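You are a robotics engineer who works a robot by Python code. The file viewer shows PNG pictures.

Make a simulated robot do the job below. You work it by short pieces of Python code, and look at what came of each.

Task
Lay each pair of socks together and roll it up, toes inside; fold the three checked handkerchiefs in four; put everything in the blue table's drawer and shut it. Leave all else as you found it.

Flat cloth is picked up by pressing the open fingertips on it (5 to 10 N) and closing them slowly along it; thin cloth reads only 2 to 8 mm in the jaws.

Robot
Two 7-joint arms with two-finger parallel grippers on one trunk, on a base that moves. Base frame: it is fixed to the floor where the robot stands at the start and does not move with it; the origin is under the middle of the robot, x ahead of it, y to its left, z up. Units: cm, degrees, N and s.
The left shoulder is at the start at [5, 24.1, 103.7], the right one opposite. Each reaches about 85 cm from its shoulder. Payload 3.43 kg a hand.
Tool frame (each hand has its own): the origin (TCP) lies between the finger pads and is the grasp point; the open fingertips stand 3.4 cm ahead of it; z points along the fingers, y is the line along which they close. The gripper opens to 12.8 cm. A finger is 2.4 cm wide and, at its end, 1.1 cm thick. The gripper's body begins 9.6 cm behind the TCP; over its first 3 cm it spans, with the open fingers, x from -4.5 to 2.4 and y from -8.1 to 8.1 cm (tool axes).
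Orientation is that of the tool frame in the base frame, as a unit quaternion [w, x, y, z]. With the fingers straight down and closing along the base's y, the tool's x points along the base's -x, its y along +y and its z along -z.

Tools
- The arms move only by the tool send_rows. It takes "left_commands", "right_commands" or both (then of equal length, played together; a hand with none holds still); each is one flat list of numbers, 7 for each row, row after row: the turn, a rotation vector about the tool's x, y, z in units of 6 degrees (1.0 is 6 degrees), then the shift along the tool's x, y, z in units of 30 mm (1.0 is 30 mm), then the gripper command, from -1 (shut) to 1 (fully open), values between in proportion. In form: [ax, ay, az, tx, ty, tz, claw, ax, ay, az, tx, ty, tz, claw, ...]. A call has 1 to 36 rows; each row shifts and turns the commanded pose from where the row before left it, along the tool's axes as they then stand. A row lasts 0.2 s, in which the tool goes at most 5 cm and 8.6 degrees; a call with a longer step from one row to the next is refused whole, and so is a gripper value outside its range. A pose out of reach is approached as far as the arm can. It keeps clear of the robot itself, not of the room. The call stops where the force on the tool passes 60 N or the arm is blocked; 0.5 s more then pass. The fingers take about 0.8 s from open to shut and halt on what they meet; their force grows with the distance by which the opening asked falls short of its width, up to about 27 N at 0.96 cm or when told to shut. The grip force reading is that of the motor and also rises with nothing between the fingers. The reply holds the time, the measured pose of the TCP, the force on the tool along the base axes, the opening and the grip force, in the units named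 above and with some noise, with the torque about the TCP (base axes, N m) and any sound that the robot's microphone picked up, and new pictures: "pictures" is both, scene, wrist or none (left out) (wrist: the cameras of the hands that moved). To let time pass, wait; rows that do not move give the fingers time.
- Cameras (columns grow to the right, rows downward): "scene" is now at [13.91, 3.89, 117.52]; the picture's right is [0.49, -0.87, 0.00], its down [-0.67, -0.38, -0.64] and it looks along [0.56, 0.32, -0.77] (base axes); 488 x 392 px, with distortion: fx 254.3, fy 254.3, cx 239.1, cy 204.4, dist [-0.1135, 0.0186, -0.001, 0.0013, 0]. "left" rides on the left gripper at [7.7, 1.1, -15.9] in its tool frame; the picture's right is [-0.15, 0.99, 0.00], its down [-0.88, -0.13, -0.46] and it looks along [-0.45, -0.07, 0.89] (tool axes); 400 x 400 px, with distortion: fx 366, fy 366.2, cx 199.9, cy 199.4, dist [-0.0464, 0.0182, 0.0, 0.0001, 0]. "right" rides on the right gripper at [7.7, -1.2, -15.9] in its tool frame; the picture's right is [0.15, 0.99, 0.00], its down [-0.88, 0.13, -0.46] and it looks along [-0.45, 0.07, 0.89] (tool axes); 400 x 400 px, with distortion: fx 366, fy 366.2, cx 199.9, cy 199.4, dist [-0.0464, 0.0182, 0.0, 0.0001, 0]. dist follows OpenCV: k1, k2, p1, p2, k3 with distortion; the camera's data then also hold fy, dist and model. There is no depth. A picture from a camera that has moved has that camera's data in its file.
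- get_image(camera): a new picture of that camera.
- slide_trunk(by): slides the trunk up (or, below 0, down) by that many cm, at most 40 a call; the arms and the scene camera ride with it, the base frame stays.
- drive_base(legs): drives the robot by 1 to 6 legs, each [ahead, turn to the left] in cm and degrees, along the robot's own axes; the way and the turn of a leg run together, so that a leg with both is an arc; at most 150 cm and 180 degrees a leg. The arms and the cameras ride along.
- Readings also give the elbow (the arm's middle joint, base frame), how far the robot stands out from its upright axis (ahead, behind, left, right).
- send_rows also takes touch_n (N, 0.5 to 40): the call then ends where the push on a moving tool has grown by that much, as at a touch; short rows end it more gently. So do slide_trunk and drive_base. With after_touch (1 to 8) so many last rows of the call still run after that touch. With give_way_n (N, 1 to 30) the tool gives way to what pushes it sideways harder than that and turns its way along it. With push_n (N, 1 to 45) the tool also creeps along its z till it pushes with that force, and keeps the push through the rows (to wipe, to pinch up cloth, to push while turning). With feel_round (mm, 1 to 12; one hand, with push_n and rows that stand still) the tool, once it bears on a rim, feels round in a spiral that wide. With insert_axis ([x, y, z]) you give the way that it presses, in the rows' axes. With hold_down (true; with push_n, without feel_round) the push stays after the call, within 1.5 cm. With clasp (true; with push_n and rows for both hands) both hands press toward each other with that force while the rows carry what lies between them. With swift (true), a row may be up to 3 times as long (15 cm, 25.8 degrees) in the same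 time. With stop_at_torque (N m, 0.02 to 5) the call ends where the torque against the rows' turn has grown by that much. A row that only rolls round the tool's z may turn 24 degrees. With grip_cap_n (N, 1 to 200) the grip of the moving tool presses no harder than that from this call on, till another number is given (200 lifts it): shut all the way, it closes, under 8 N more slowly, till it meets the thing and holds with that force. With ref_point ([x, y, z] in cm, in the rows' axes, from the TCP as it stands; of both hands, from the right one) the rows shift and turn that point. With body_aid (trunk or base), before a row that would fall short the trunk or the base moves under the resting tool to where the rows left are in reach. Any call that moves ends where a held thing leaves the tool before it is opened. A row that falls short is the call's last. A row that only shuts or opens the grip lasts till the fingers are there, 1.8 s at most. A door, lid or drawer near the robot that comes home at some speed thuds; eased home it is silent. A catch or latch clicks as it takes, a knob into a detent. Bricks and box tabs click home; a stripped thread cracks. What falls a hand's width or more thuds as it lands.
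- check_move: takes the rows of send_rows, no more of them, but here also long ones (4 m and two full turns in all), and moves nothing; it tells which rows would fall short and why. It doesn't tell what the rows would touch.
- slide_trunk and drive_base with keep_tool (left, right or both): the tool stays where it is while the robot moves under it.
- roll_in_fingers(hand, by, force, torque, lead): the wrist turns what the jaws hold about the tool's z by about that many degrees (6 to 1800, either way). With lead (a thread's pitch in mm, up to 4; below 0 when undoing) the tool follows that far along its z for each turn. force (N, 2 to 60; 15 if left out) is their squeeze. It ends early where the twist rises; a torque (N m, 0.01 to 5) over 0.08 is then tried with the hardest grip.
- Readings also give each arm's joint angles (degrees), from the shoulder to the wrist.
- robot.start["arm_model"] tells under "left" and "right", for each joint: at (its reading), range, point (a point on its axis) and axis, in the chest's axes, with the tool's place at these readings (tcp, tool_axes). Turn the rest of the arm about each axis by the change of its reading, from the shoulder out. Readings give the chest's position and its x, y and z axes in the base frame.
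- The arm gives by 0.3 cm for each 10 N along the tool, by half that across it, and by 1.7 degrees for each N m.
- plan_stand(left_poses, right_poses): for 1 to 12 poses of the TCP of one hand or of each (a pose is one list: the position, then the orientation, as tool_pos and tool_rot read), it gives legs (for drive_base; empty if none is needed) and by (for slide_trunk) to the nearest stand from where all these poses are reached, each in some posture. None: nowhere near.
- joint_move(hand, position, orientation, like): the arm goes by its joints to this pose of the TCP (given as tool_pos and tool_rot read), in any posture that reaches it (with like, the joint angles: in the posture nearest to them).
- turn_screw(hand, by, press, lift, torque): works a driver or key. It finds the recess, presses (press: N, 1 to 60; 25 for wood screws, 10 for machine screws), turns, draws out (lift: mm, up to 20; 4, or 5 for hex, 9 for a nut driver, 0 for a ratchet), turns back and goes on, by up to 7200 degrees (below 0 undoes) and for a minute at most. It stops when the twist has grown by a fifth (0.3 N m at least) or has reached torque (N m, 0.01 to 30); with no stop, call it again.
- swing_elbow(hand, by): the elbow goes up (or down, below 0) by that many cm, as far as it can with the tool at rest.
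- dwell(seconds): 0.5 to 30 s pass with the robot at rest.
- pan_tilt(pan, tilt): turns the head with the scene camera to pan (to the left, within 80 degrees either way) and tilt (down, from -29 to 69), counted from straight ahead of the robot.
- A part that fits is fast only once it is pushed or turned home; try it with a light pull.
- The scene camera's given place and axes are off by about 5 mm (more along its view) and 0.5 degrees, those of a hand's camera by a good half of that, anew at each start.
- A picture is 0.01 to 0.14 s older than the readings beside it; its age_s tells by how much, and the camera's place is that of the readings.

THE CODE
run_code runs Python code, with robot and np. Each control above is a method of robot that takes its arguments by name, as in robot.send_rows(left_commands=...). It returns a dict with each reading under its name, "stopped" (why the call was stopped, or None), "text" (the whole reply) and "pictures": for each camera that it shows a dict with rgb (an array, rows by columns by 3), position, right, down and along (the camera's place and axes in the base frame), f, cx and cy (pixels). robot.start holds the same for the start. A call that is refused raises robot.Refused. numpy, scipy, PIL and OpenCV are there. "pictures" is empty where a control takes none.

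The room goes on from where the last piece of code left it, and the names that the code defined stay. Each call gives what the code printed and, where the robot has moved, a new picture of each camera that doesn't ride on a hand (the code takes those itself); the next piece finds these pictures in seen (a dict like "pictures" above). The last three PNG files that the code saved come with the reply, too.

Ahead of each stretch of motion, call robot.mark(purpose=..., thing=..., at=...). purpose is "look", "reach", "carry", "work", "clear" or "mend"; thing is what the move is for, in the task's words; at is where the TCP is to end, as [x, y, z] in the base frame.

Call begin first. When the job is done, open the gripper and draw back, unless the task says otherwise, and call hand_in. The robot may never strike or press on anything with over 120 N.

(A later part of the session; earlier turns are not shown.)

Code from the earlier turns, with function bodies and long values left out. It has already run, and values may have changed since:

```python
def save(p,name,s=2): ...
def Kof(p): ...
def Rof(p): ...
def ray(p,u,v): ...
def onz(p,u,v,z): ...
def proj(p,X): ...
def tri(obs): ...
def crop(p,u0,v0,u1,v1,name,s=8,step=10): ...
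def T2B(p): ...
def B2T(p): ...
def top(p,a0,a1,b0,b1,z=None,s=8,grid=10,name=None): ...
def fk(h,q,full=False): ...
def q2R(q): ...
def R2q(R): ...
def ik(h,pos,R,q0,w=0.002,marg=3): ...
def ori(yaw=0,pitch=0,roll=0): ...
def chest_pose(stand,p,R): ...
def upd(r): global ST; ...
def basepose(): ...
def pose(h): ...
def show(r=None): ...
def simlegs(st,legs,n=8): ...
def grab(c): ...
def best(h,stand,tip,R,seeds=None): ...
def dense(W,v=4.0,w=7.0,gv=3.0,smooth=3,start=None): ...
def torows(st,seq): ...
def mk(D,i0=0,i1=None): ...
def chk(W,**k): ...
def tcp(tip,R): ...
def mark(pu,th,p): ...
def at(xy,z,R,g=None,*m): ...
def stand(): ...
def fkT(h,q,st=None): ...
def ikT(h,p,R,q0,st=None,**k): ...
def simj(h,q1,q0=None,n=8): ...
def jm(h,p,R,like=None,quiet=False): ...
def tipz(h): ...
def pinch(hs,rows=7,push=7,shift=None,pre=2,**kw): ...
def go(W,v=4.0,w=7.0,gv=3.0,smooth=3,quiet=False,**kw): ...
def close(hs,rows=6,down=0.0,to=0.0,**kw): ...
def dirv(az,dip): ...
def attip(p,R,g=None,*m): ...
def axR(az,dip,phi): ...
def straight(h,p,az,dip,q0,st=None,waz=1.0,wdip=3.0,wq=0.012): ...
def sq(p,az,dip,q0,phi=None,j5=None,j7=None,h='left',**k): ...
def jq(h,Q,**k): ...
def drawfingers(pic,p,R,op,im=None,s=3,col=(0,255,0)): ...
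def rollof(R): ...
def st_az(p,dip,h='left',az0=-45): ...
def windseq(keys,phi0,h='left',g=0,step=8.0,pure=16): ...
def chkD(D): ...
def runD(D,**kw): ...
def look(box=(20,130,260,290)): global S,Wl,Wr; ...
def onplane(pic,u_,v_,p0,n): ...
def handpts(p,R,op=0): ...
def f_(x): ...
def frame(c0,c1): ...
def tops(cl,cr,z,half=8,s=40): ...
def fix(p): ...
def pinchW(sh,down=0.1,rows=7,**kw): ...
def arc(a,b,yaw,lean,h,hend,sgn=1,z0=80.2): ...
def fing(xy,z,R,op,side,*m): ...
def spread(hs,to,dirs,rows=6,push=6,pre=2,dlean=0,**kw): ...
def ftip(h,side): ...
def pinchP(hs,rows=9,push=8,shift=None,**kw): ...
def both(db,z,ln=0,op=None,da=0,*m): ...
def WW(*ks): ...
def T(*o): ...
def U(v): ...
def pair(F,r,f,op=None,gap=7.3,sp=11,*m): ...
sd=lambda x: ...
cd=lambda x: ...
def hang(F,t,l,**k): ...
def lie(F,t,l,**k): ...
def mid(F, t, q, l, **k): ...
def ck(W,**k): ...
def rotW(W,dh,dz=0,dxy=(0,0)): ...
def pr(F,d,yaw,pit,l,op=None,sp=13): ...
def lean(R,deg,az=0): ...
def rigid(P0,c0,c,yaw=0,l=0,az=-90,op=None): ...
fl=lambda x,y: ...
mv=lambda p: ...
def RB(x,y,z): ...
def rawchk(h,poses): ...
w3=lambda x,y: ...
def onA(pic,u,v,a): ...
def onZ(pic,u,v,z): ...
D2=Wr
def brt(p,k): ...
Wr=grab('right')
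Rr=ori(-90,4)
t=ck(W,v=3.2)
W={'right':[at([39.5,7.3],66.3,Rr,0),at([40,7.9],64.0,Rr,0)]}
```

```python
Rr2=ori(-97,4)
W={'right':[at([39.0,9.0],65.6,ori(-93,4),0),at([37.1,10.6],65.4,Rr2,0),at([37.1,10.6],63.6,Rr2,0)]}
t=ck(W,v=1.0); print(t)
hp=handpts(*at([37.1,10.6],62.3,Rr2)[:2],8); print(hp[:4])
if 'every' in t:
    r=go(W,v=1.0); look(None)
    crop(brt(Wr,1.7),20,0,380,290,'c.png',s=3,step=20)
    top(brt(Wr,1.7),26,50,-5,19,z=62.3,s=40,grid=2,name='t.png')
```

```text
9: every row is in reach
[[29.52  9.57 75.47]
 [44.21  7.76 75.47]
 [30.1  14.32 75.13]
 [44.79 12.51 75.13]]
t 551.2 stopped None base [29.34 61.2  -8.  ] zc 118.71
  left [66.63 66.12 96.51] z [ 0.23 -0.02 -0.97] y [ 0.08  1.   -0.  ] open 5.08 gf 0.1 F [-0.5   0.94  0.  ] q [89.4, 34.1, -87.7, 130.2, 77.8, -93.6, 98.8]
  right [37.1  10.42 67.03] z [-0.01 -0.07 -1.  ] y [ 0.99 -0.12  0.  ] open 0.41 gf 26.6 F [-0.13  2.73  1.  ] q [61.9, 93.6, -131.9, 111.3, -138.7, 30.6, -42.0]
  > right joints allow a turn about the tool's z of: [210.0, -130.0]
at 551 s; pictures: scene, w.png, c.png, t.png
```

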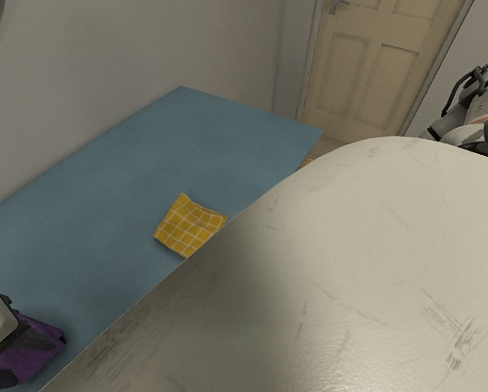

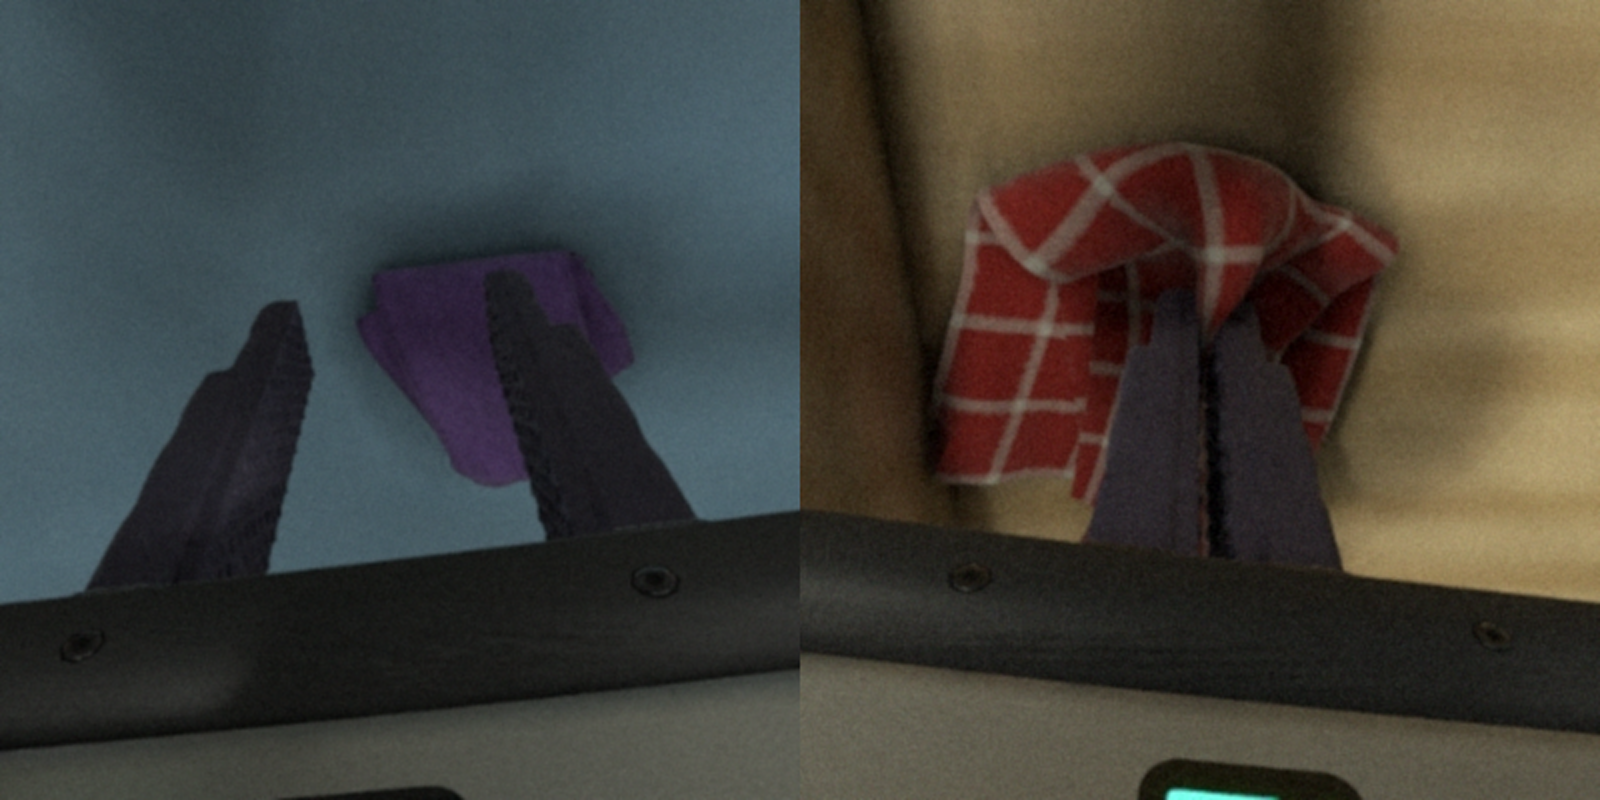

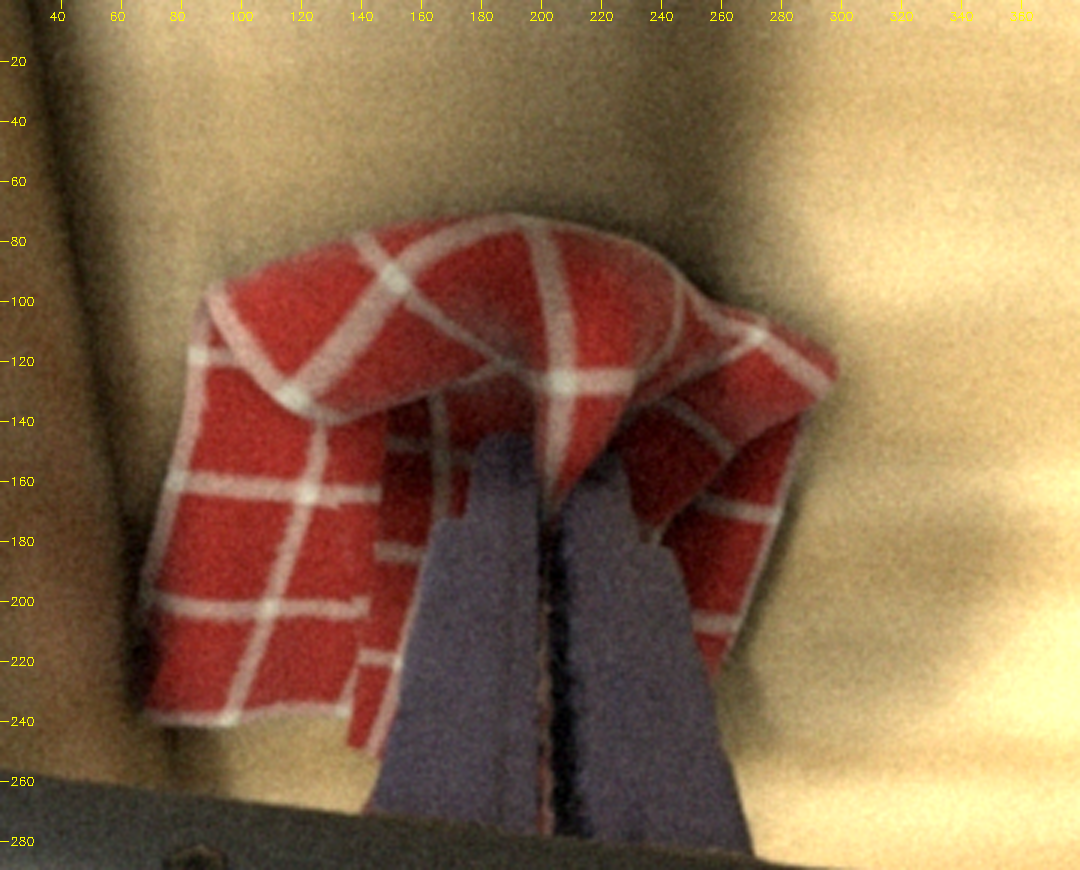

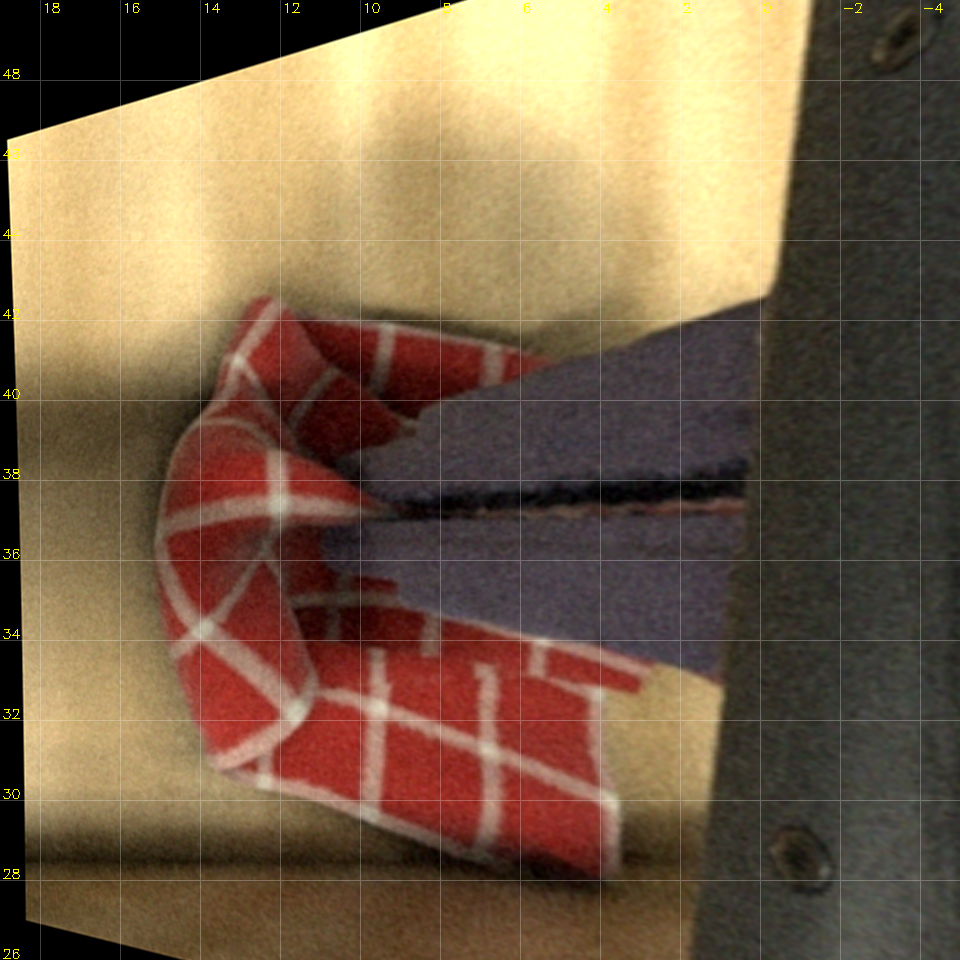

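```python
W={'right':[at([37.5,10.4],61.95,Rr2,0)]}
r=go(W,v=0.6,smooth=1,touch_n=5,quiet=True); print(tipz('right'))
Wr=grab('right'); crop(brt(Wr,1.7),20,0,380,290,'c2.png',s=3,step=20)
mark('work','red handkerchief',pose('right')[0]+[1,0,0])
r=spread(['right'],8.2,{'right':np.array([0.25,-0.1])},rows=8,push=6)
print(tipz('right')); look(None)
crop(brt(Wr,1.7),20,0,380,290,'c.png',s=3,step=20)
```

```text
t 552.7 stopped stopped in row 3 (right hand): the force on the tool changed by as much as was asked; the commanded pose now lies on the row's line, as far along as the tool got base [29.34 61.2  -8.  ] zc 118.71
  left [66.62 66.15 96.49] z [ 0.22 -0.02 -0.97] y [ 0.08  1.   -0.01] open 5.08 gf 0.2 F [-1.2   0.78  0.1 ] q [89.4, 34.1, -87.7, 130.2, 77.8, -93.6, 98.7]
  right [37.33 10.24 65.74] z [-0.01 -0.07 -1.  ] y [ 0.99 -0.12 -0.  ] open 0.41 gf 27.7 F [-0.09  1.43  2.  ] q [60.8, 90.5, -132.5, 108.3, -138.5, 28.6, -40.3]
  > right joints allow a turn about the tool's z of: [210.0, -130.0]
  > stopped in row 3 (right hand): the force on the tool changed by as much as was asked; the commanded pose now lies on the row's line, as far along as the tool got
62.279871782183655
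t 555.4 stopped None base [29.34 61.2  -8.  ] zc 118.72
  left [66.62 66.17 96.51] z [ 0.22 -0.02 -0.97] y [ 0.08  1.   -0.01] open 5.08 gf 0.0 F [-1.22  1.    0.  ] q [89.4, 34.1, -87.7, 130.2, 77.9, -93.6, 98.8]
  right [38.33  9.89 65.69] z [-0.01 -0.06 -1.  ] y [ 0.99 -0.12 -0.01] open 8.21 gf 0.1 F [-2.35  1.97  5.1 ] q [61.3, 89.6, -131.5, 107.0, -134.5, 28.7, -43.5]
  > right joints allow a turn about the tool's z of: [210.0, -130.0]
right torque [-0.34 -0.22  0.17]
62.232321366957194
at 555 s; pictures: scene, c2.png, w.png, c.png
```

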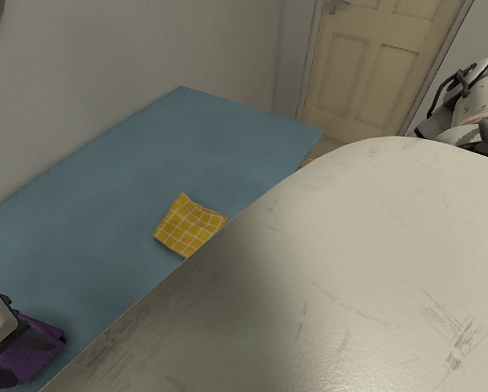

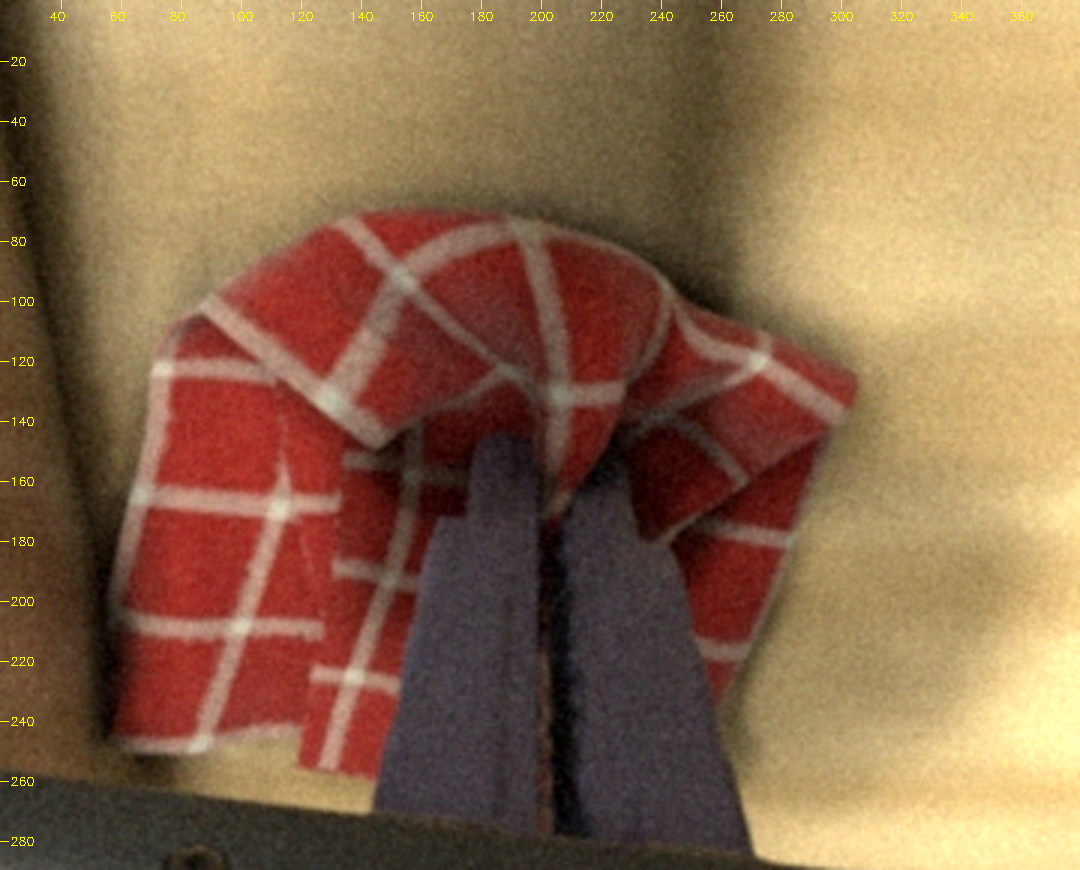

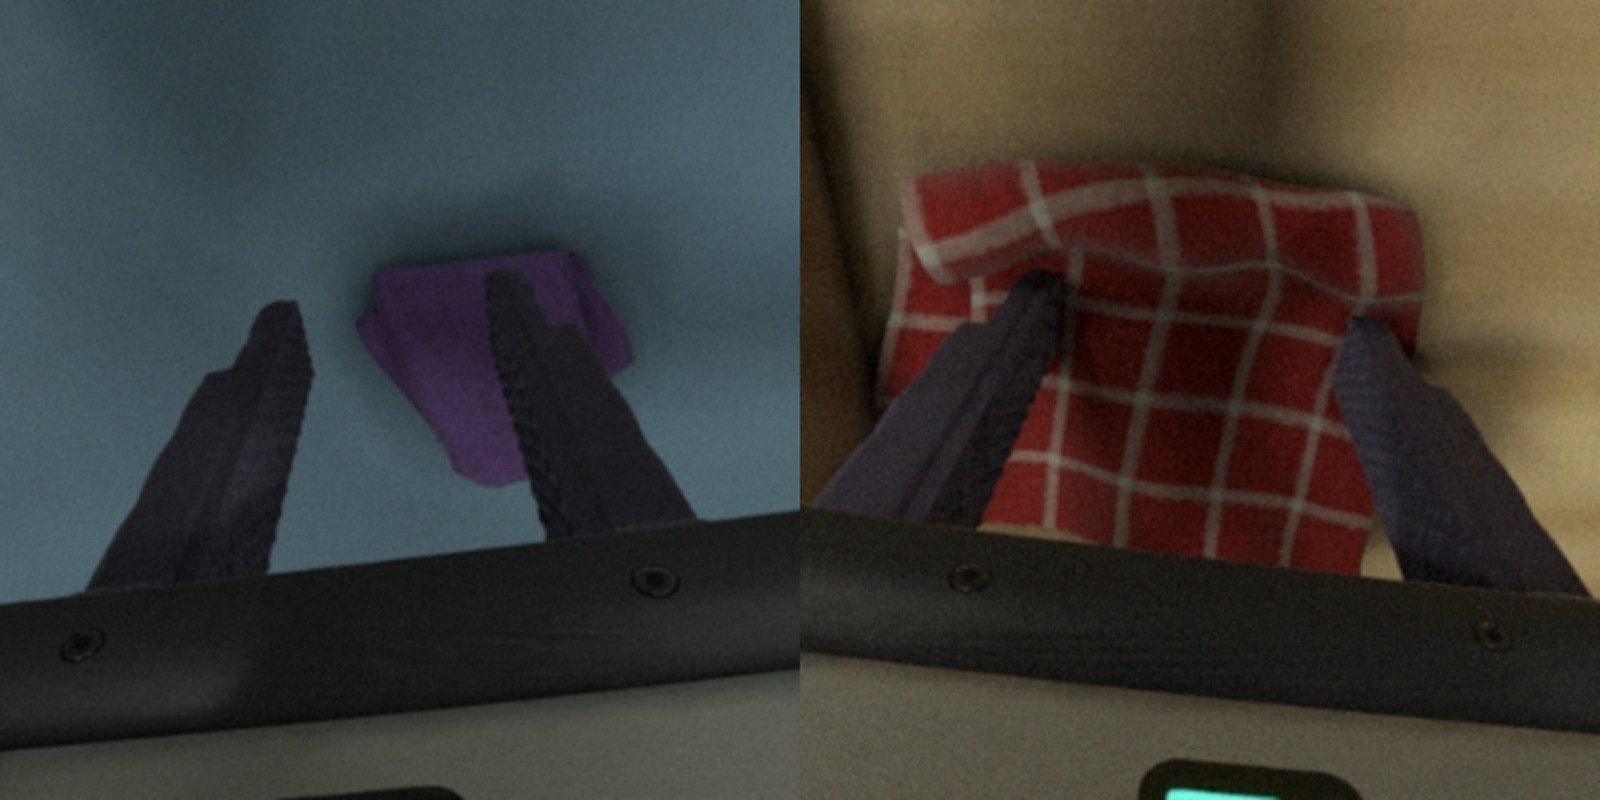

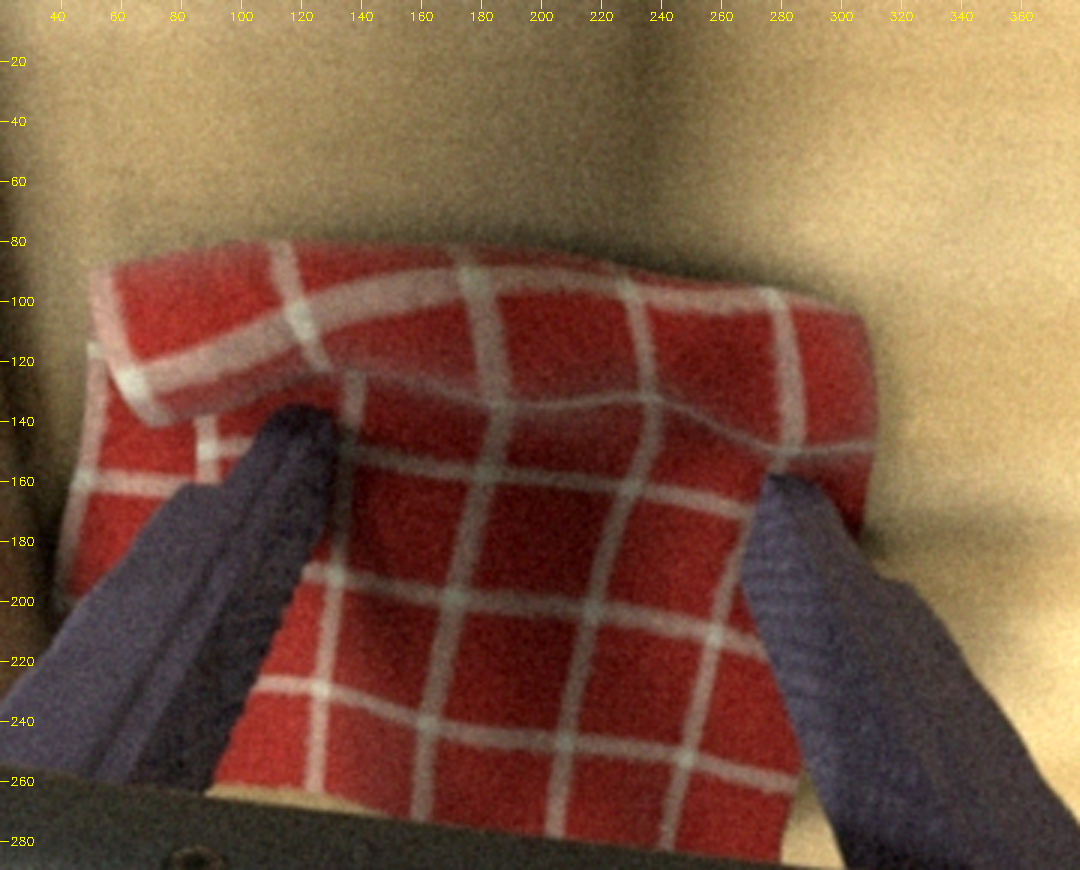

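```python
W={'right':[at([38.4,10],64,Rr2,8.2,1.5),at([39.5,9.5],72,ori(-93,0),8.2)]}
mark('clear','red handkerchief',W['right'][-1][0])
r=go(W,v=3); look(None); R1=Wr
save(brt(Wr,1.7)['rgb'],'r.png',2)
top(brt(Wr,1.7),26,50,-8,19,z=62.5,s=36,grid=2,name='t.png')
```

```text
t 557.1 stopped None base [29.34 61.2  -8.  ] zc 118.76
  left [66.64 66.12 96.52] z [ 0.23 -0.02 -0.97] y [ 0.08  1.   -0.  ] open 5.08 gf 0.0 F [-0.72  2.31  0.8 ] q [89.0, 34.0, -87.3, 130.2, 77.6, -93.9, 98.7]
  right [39.48  9.49 75.32] z [ 0. -0. -1.] y [ 1.   -0.05  0.  ] open 8.24 gf 0.0 F [-1.62 -0.02 -1.1 ] q [56.2, 107.4, -109.9, 118.9, -111.5, 39.9, -75.3]
  > right joints allow a turn about the tool's z of: [270.0, -100.0]
at 557 s; pictures: scene, w.png, r.png, t.png
```

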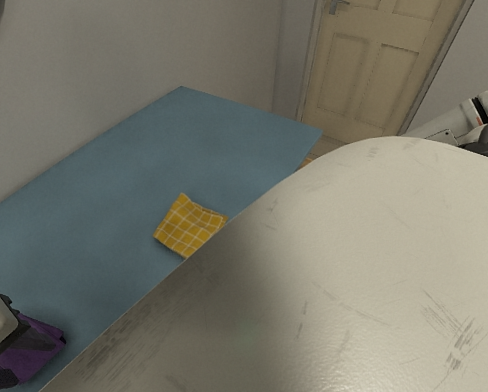

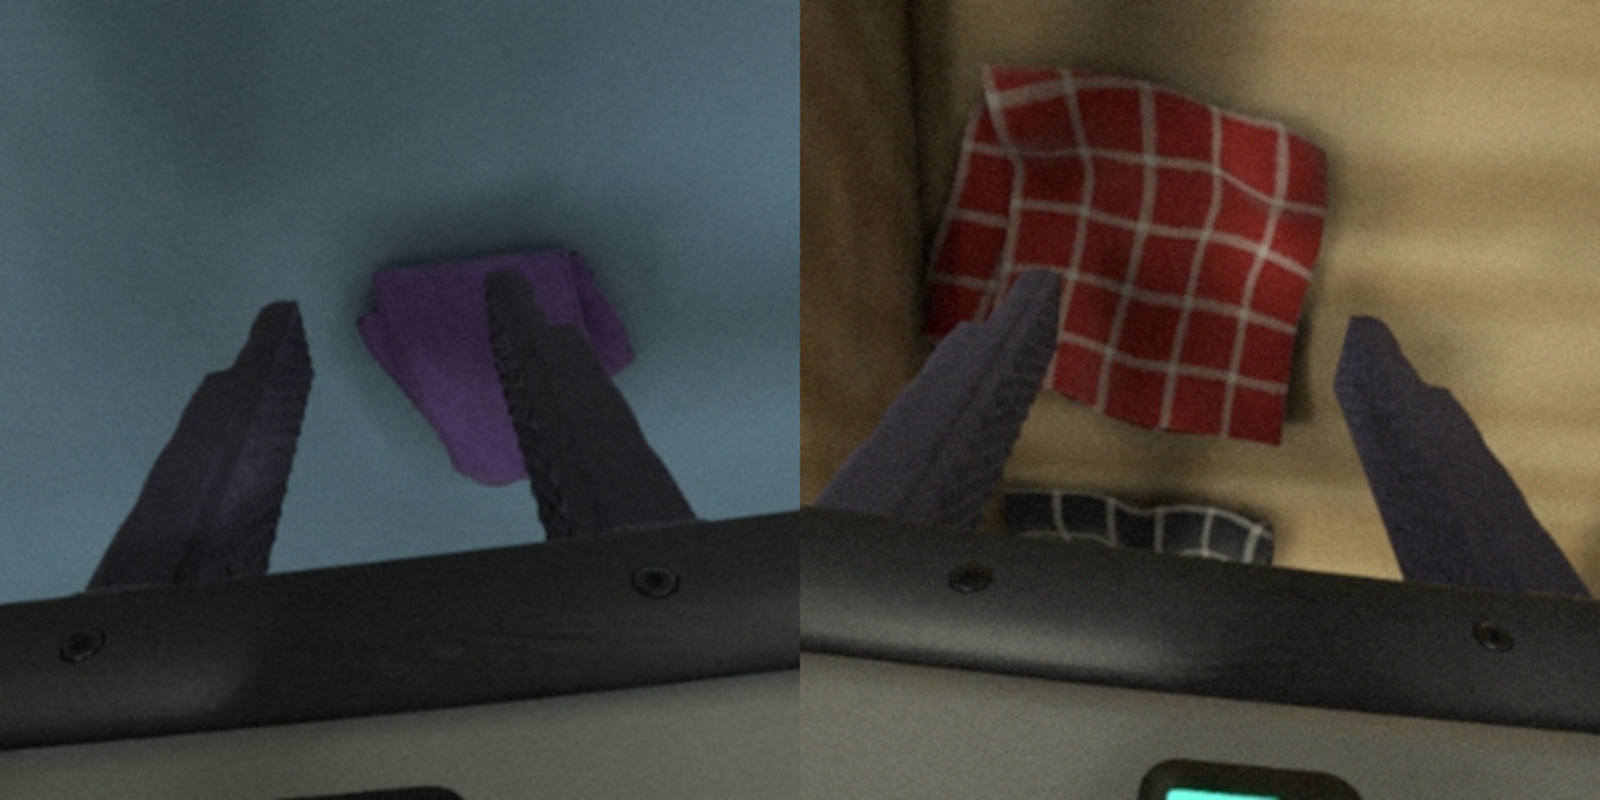

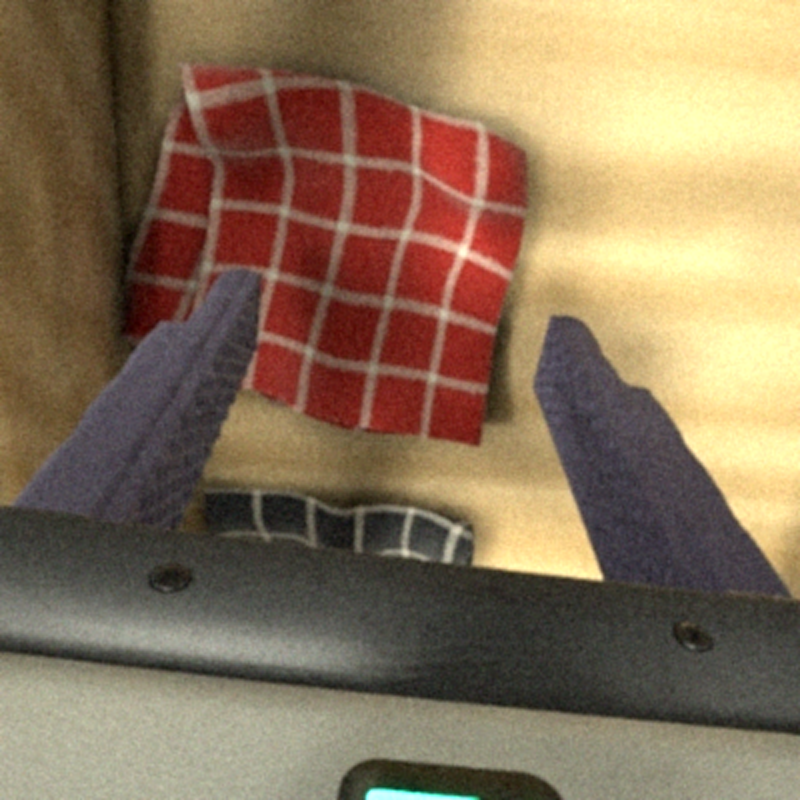

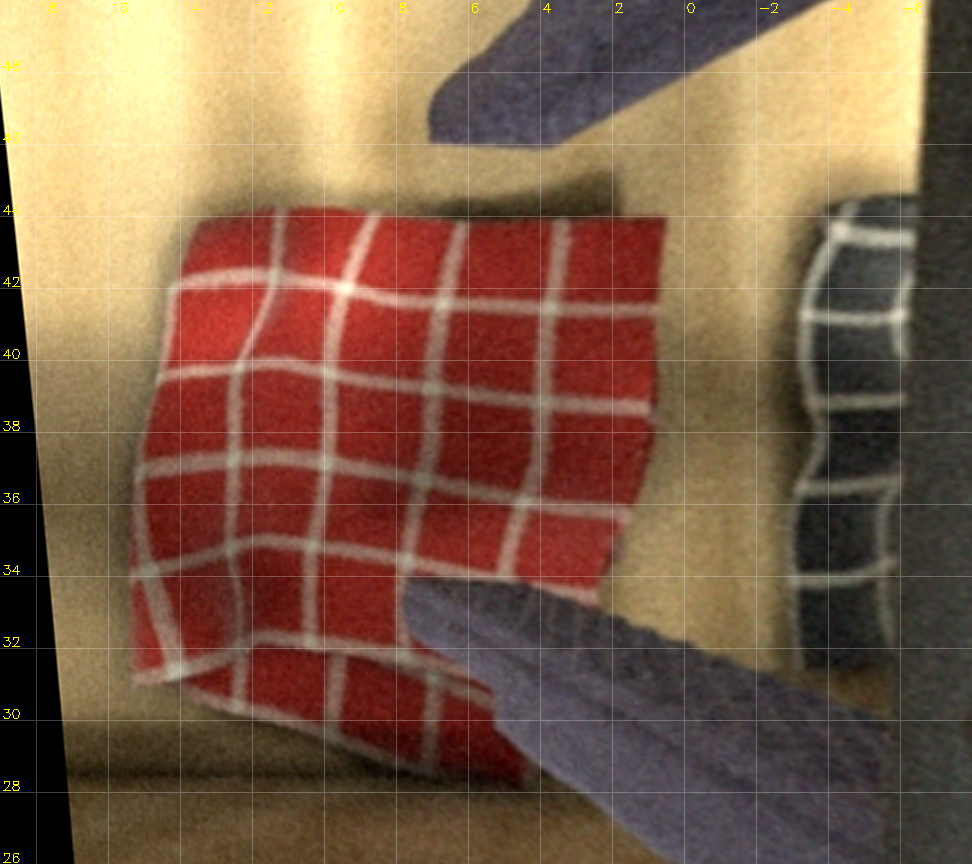

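```python
acc=[grab('right')['rgb'].astype(float) for i in range(6)]
R1=dict(Wr); R1['rgb']=np.clip(np.mean(acc,0)*2.3,0,255).astype(np.uint8)
crop(R1,50,20,170,210,'c.png',s=7,step=10)
```

```text
at 557 s; pictures: c.png
```

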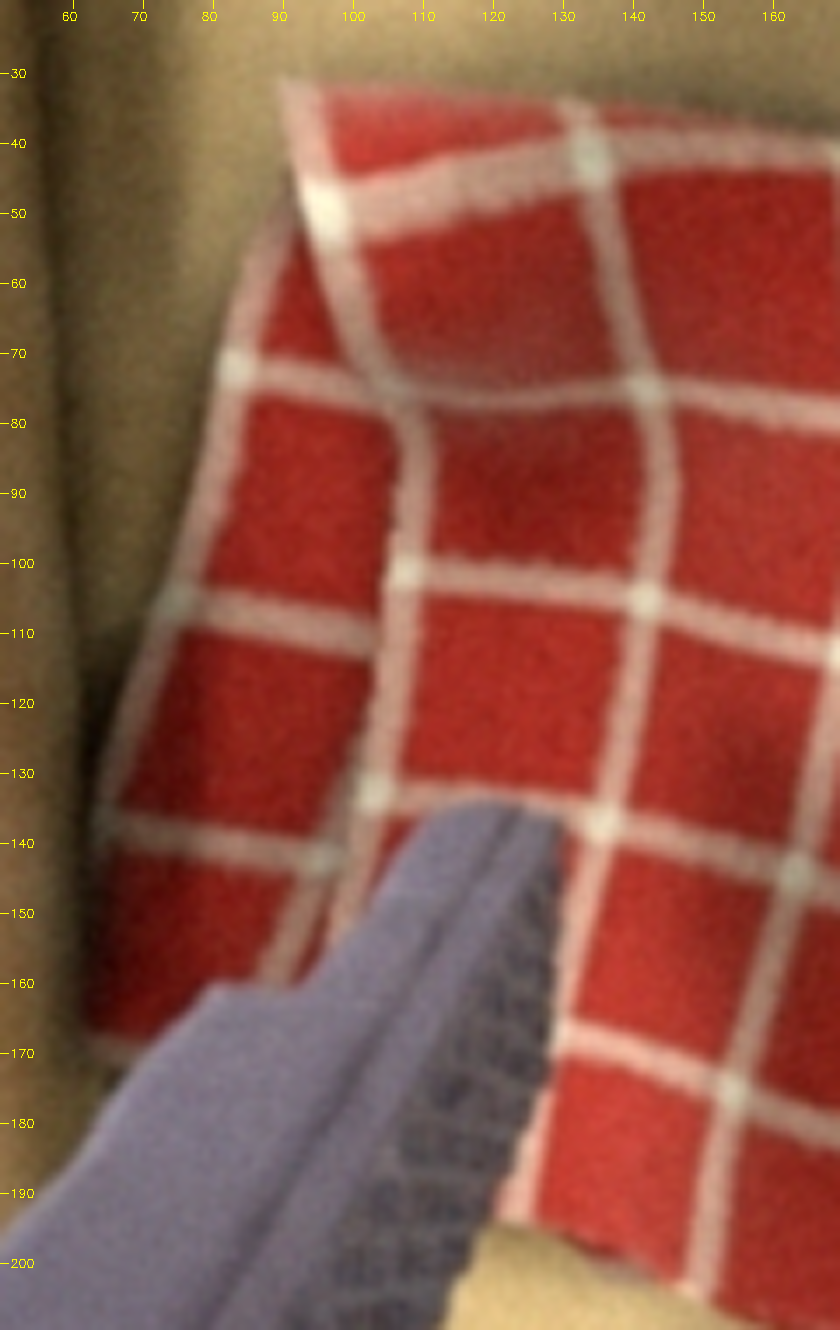

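```python
print('rim',onA(D2,17,235,28.3),onA(D2,13,205,28.3))
Rr3=ori(-95,4)
W={'right':[at([38.0,9.3],63.3,Rr3,8.0),at([38.0,9.3],62.3,Rr3,8.0,1.5)]}
t=ck(W,v=3); print(t)
if 'every' in t:
    mark('mend','red handkerchief',W['right'][-1][0])
    r=go(W,v=3)
    if not r['bad']:
        r=pinchP(['right'],rows=9,push=8,shift={'right':np.array([-0.8,0.5])})
    print(tipz('right'))
    look(None); crop(brt(Wr,1.9),20,40,340,290,'c.png',s=4,step=20)
    top(brt(Wr,1.9),26,48,-3,19,z=62.3,s=40,grid=2,name='t.png')
```

```text
rim [ 28.3  -14.05  73.2 ] [ 28.3  -10.19  73.27]
7: every row is in reach
t 558.7 stopped None base [29.34 61.2  -8.  ] zc 118.77
  left [66.63 66.15 96.51] z [ 0.22 -0.02 -0.97] y [ 0.08  1.   -0.01] open 5.08 gf 0.1 F [-0.71  2.63  0.8 ] q [88.9, 34.1, -87.4, 130.2, 77.6, -93.9, 98.7]
  right [37.97  9.07 65.74] z [-0.01 -0.07 -1.  ] y [ 1.   -0.09 -0.  ] open 7.92 gf 0.0 F [-0.34  1.63  2.3 ] q [51.2, 90.3, -121.8, 106.2, -134.8, 27.6, -46.1]
  > right joints allow a turn about the tool's z of: [220.0, -120.0]
t 561.7 stopped None base [29.34 61.2  -8.  ] zc 118.76
  left [66.63 66.19 96.49] z [ 0.22 -0.02 -0.97] y [ 0.08  1.   -0.01] open 5.08 gf 0.1 F [-1.02  2.64  0.7 ] q [88.9, 34.1, -87.4, 130.2, 77.6, -93.9, 98.7]
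  right [37.42  9.66 65.9 ] z [-0.   -0.07 -1.  ] y [ 1.   -0.09  0.  ] open 0.78 gf 24.8 F [-0.63  0.03 11.7 ] q [50.4, 90.9, -121.9, 107.5, -137.6, 27.4, -43.4]
  > right joints allow a turn about the tool's z of: [210.0, -130.0]
62.43929932140136
at 562 s; pictures: scene, w.png, c.png, t.png
```

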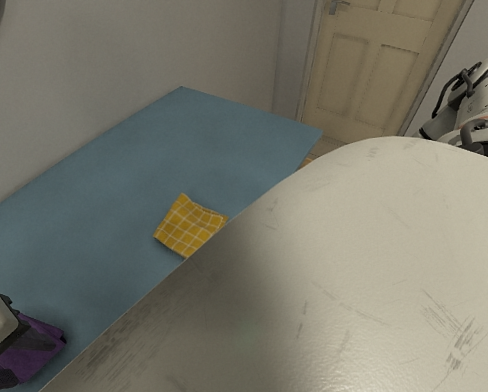

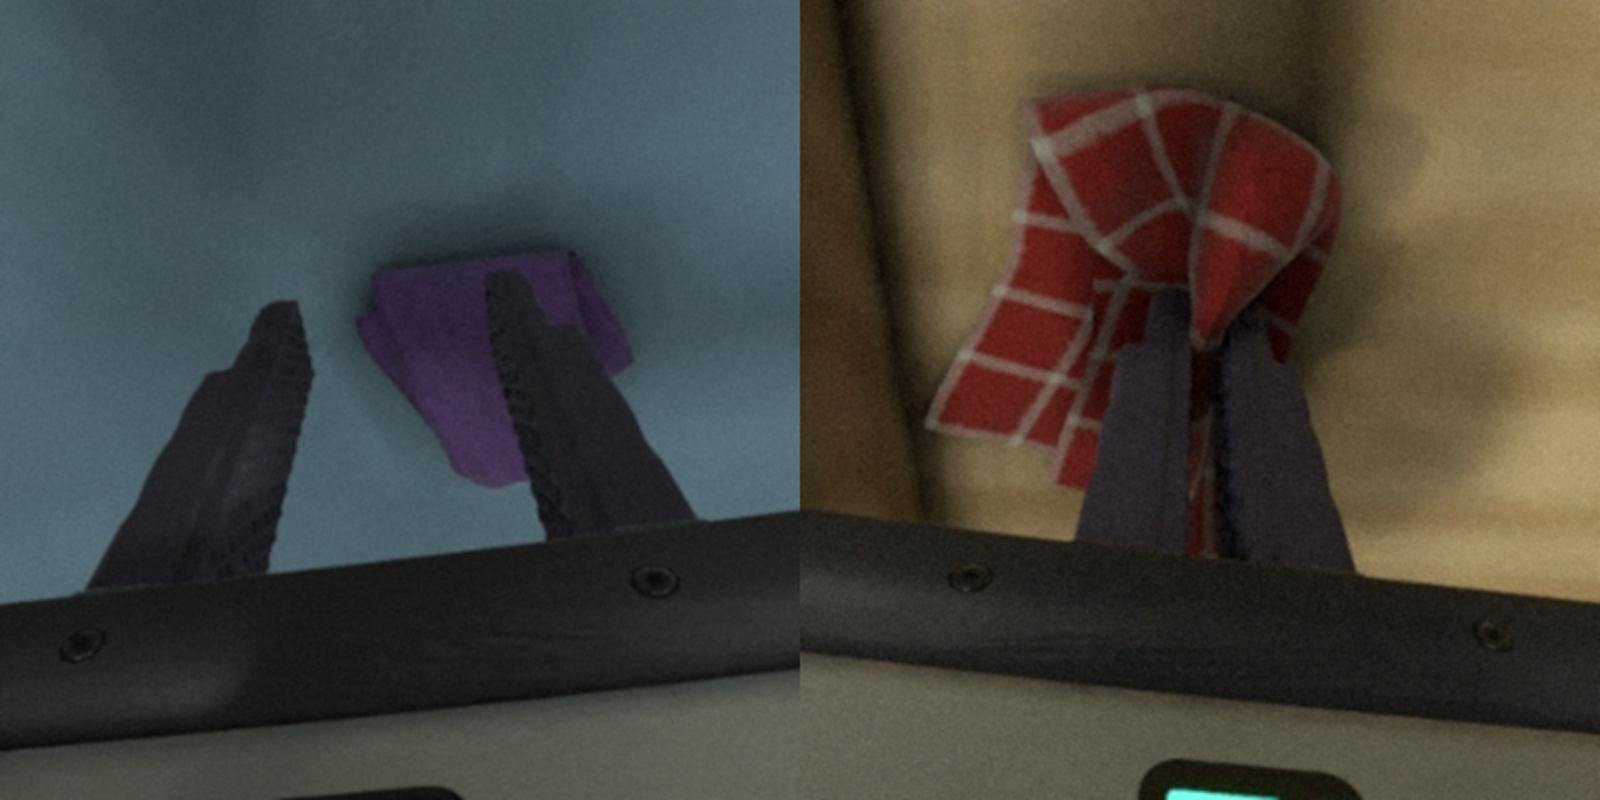

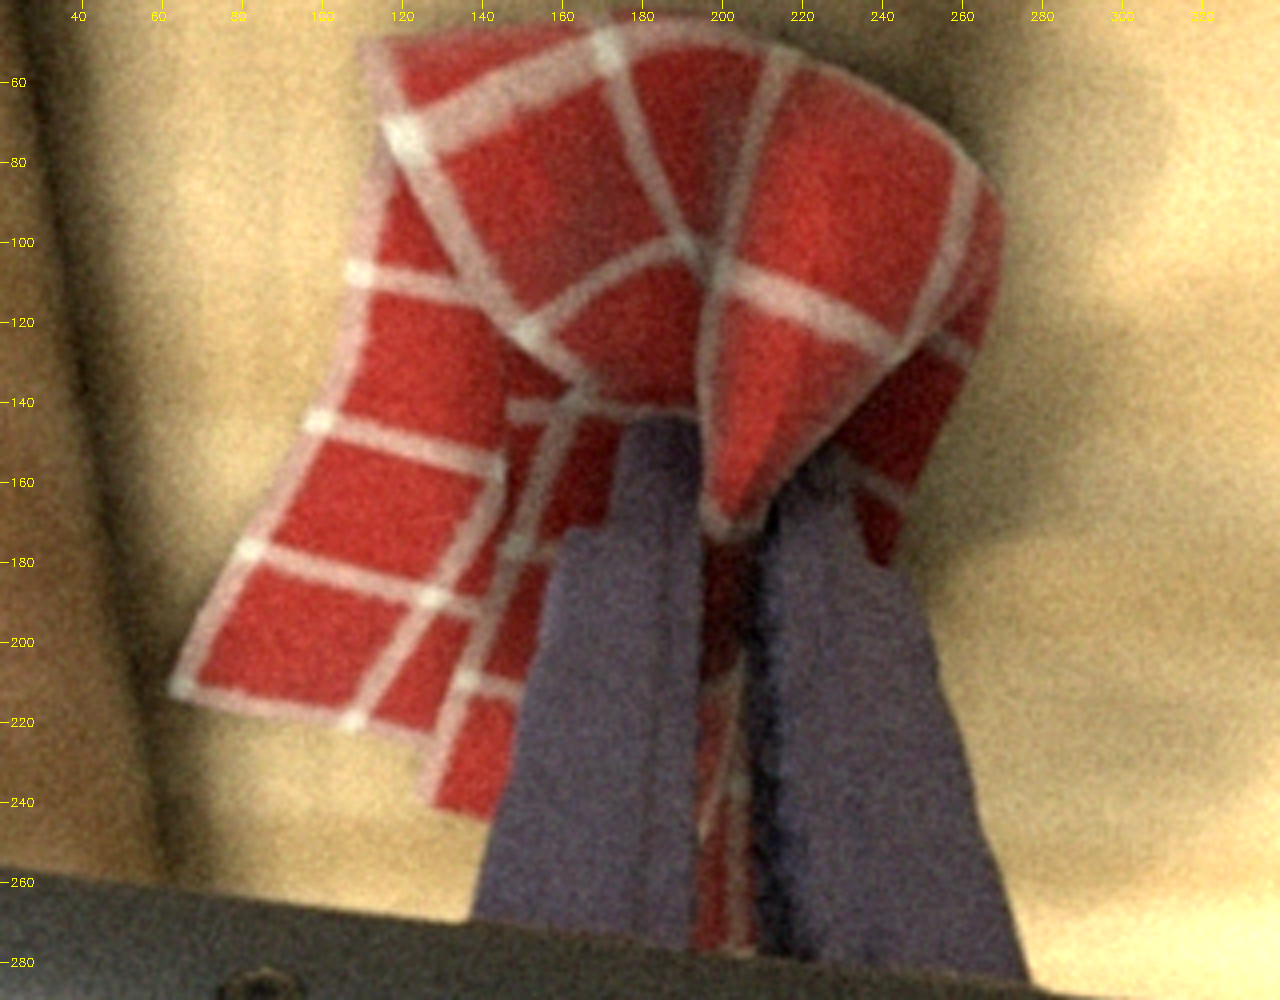

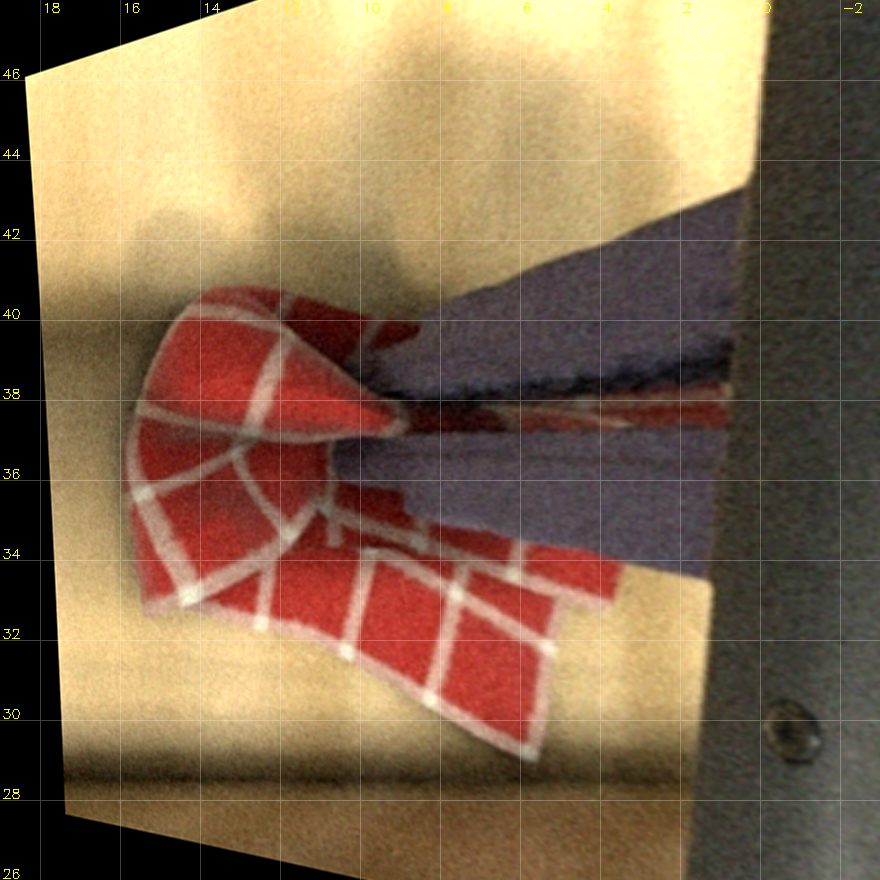

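```python
p,R=pose('right')
W={'right':[(p+[1.0,-0.4,0.7],R,0),(p+[4.3,-2.0,0.7],R,0),(p+[5.1,-2.3,-0.05],R,0)]}
t=ck(W,v=1.3); print(t)
r=go(W,v=1.3,quiet=True); print(tipz('right'))
look(None); crop(brt(Wr,1.9),20,20,340,290,'c.png',s=4,step=20)
top(brt(Wr,1.9),26,48,-3,19,z=62.3,s=40,grid=2,name='t.png')
```

```text
7: every row is in reach
62.29962215152893
at 563 s; pictures: scene, w.png, c.png, t.png
```

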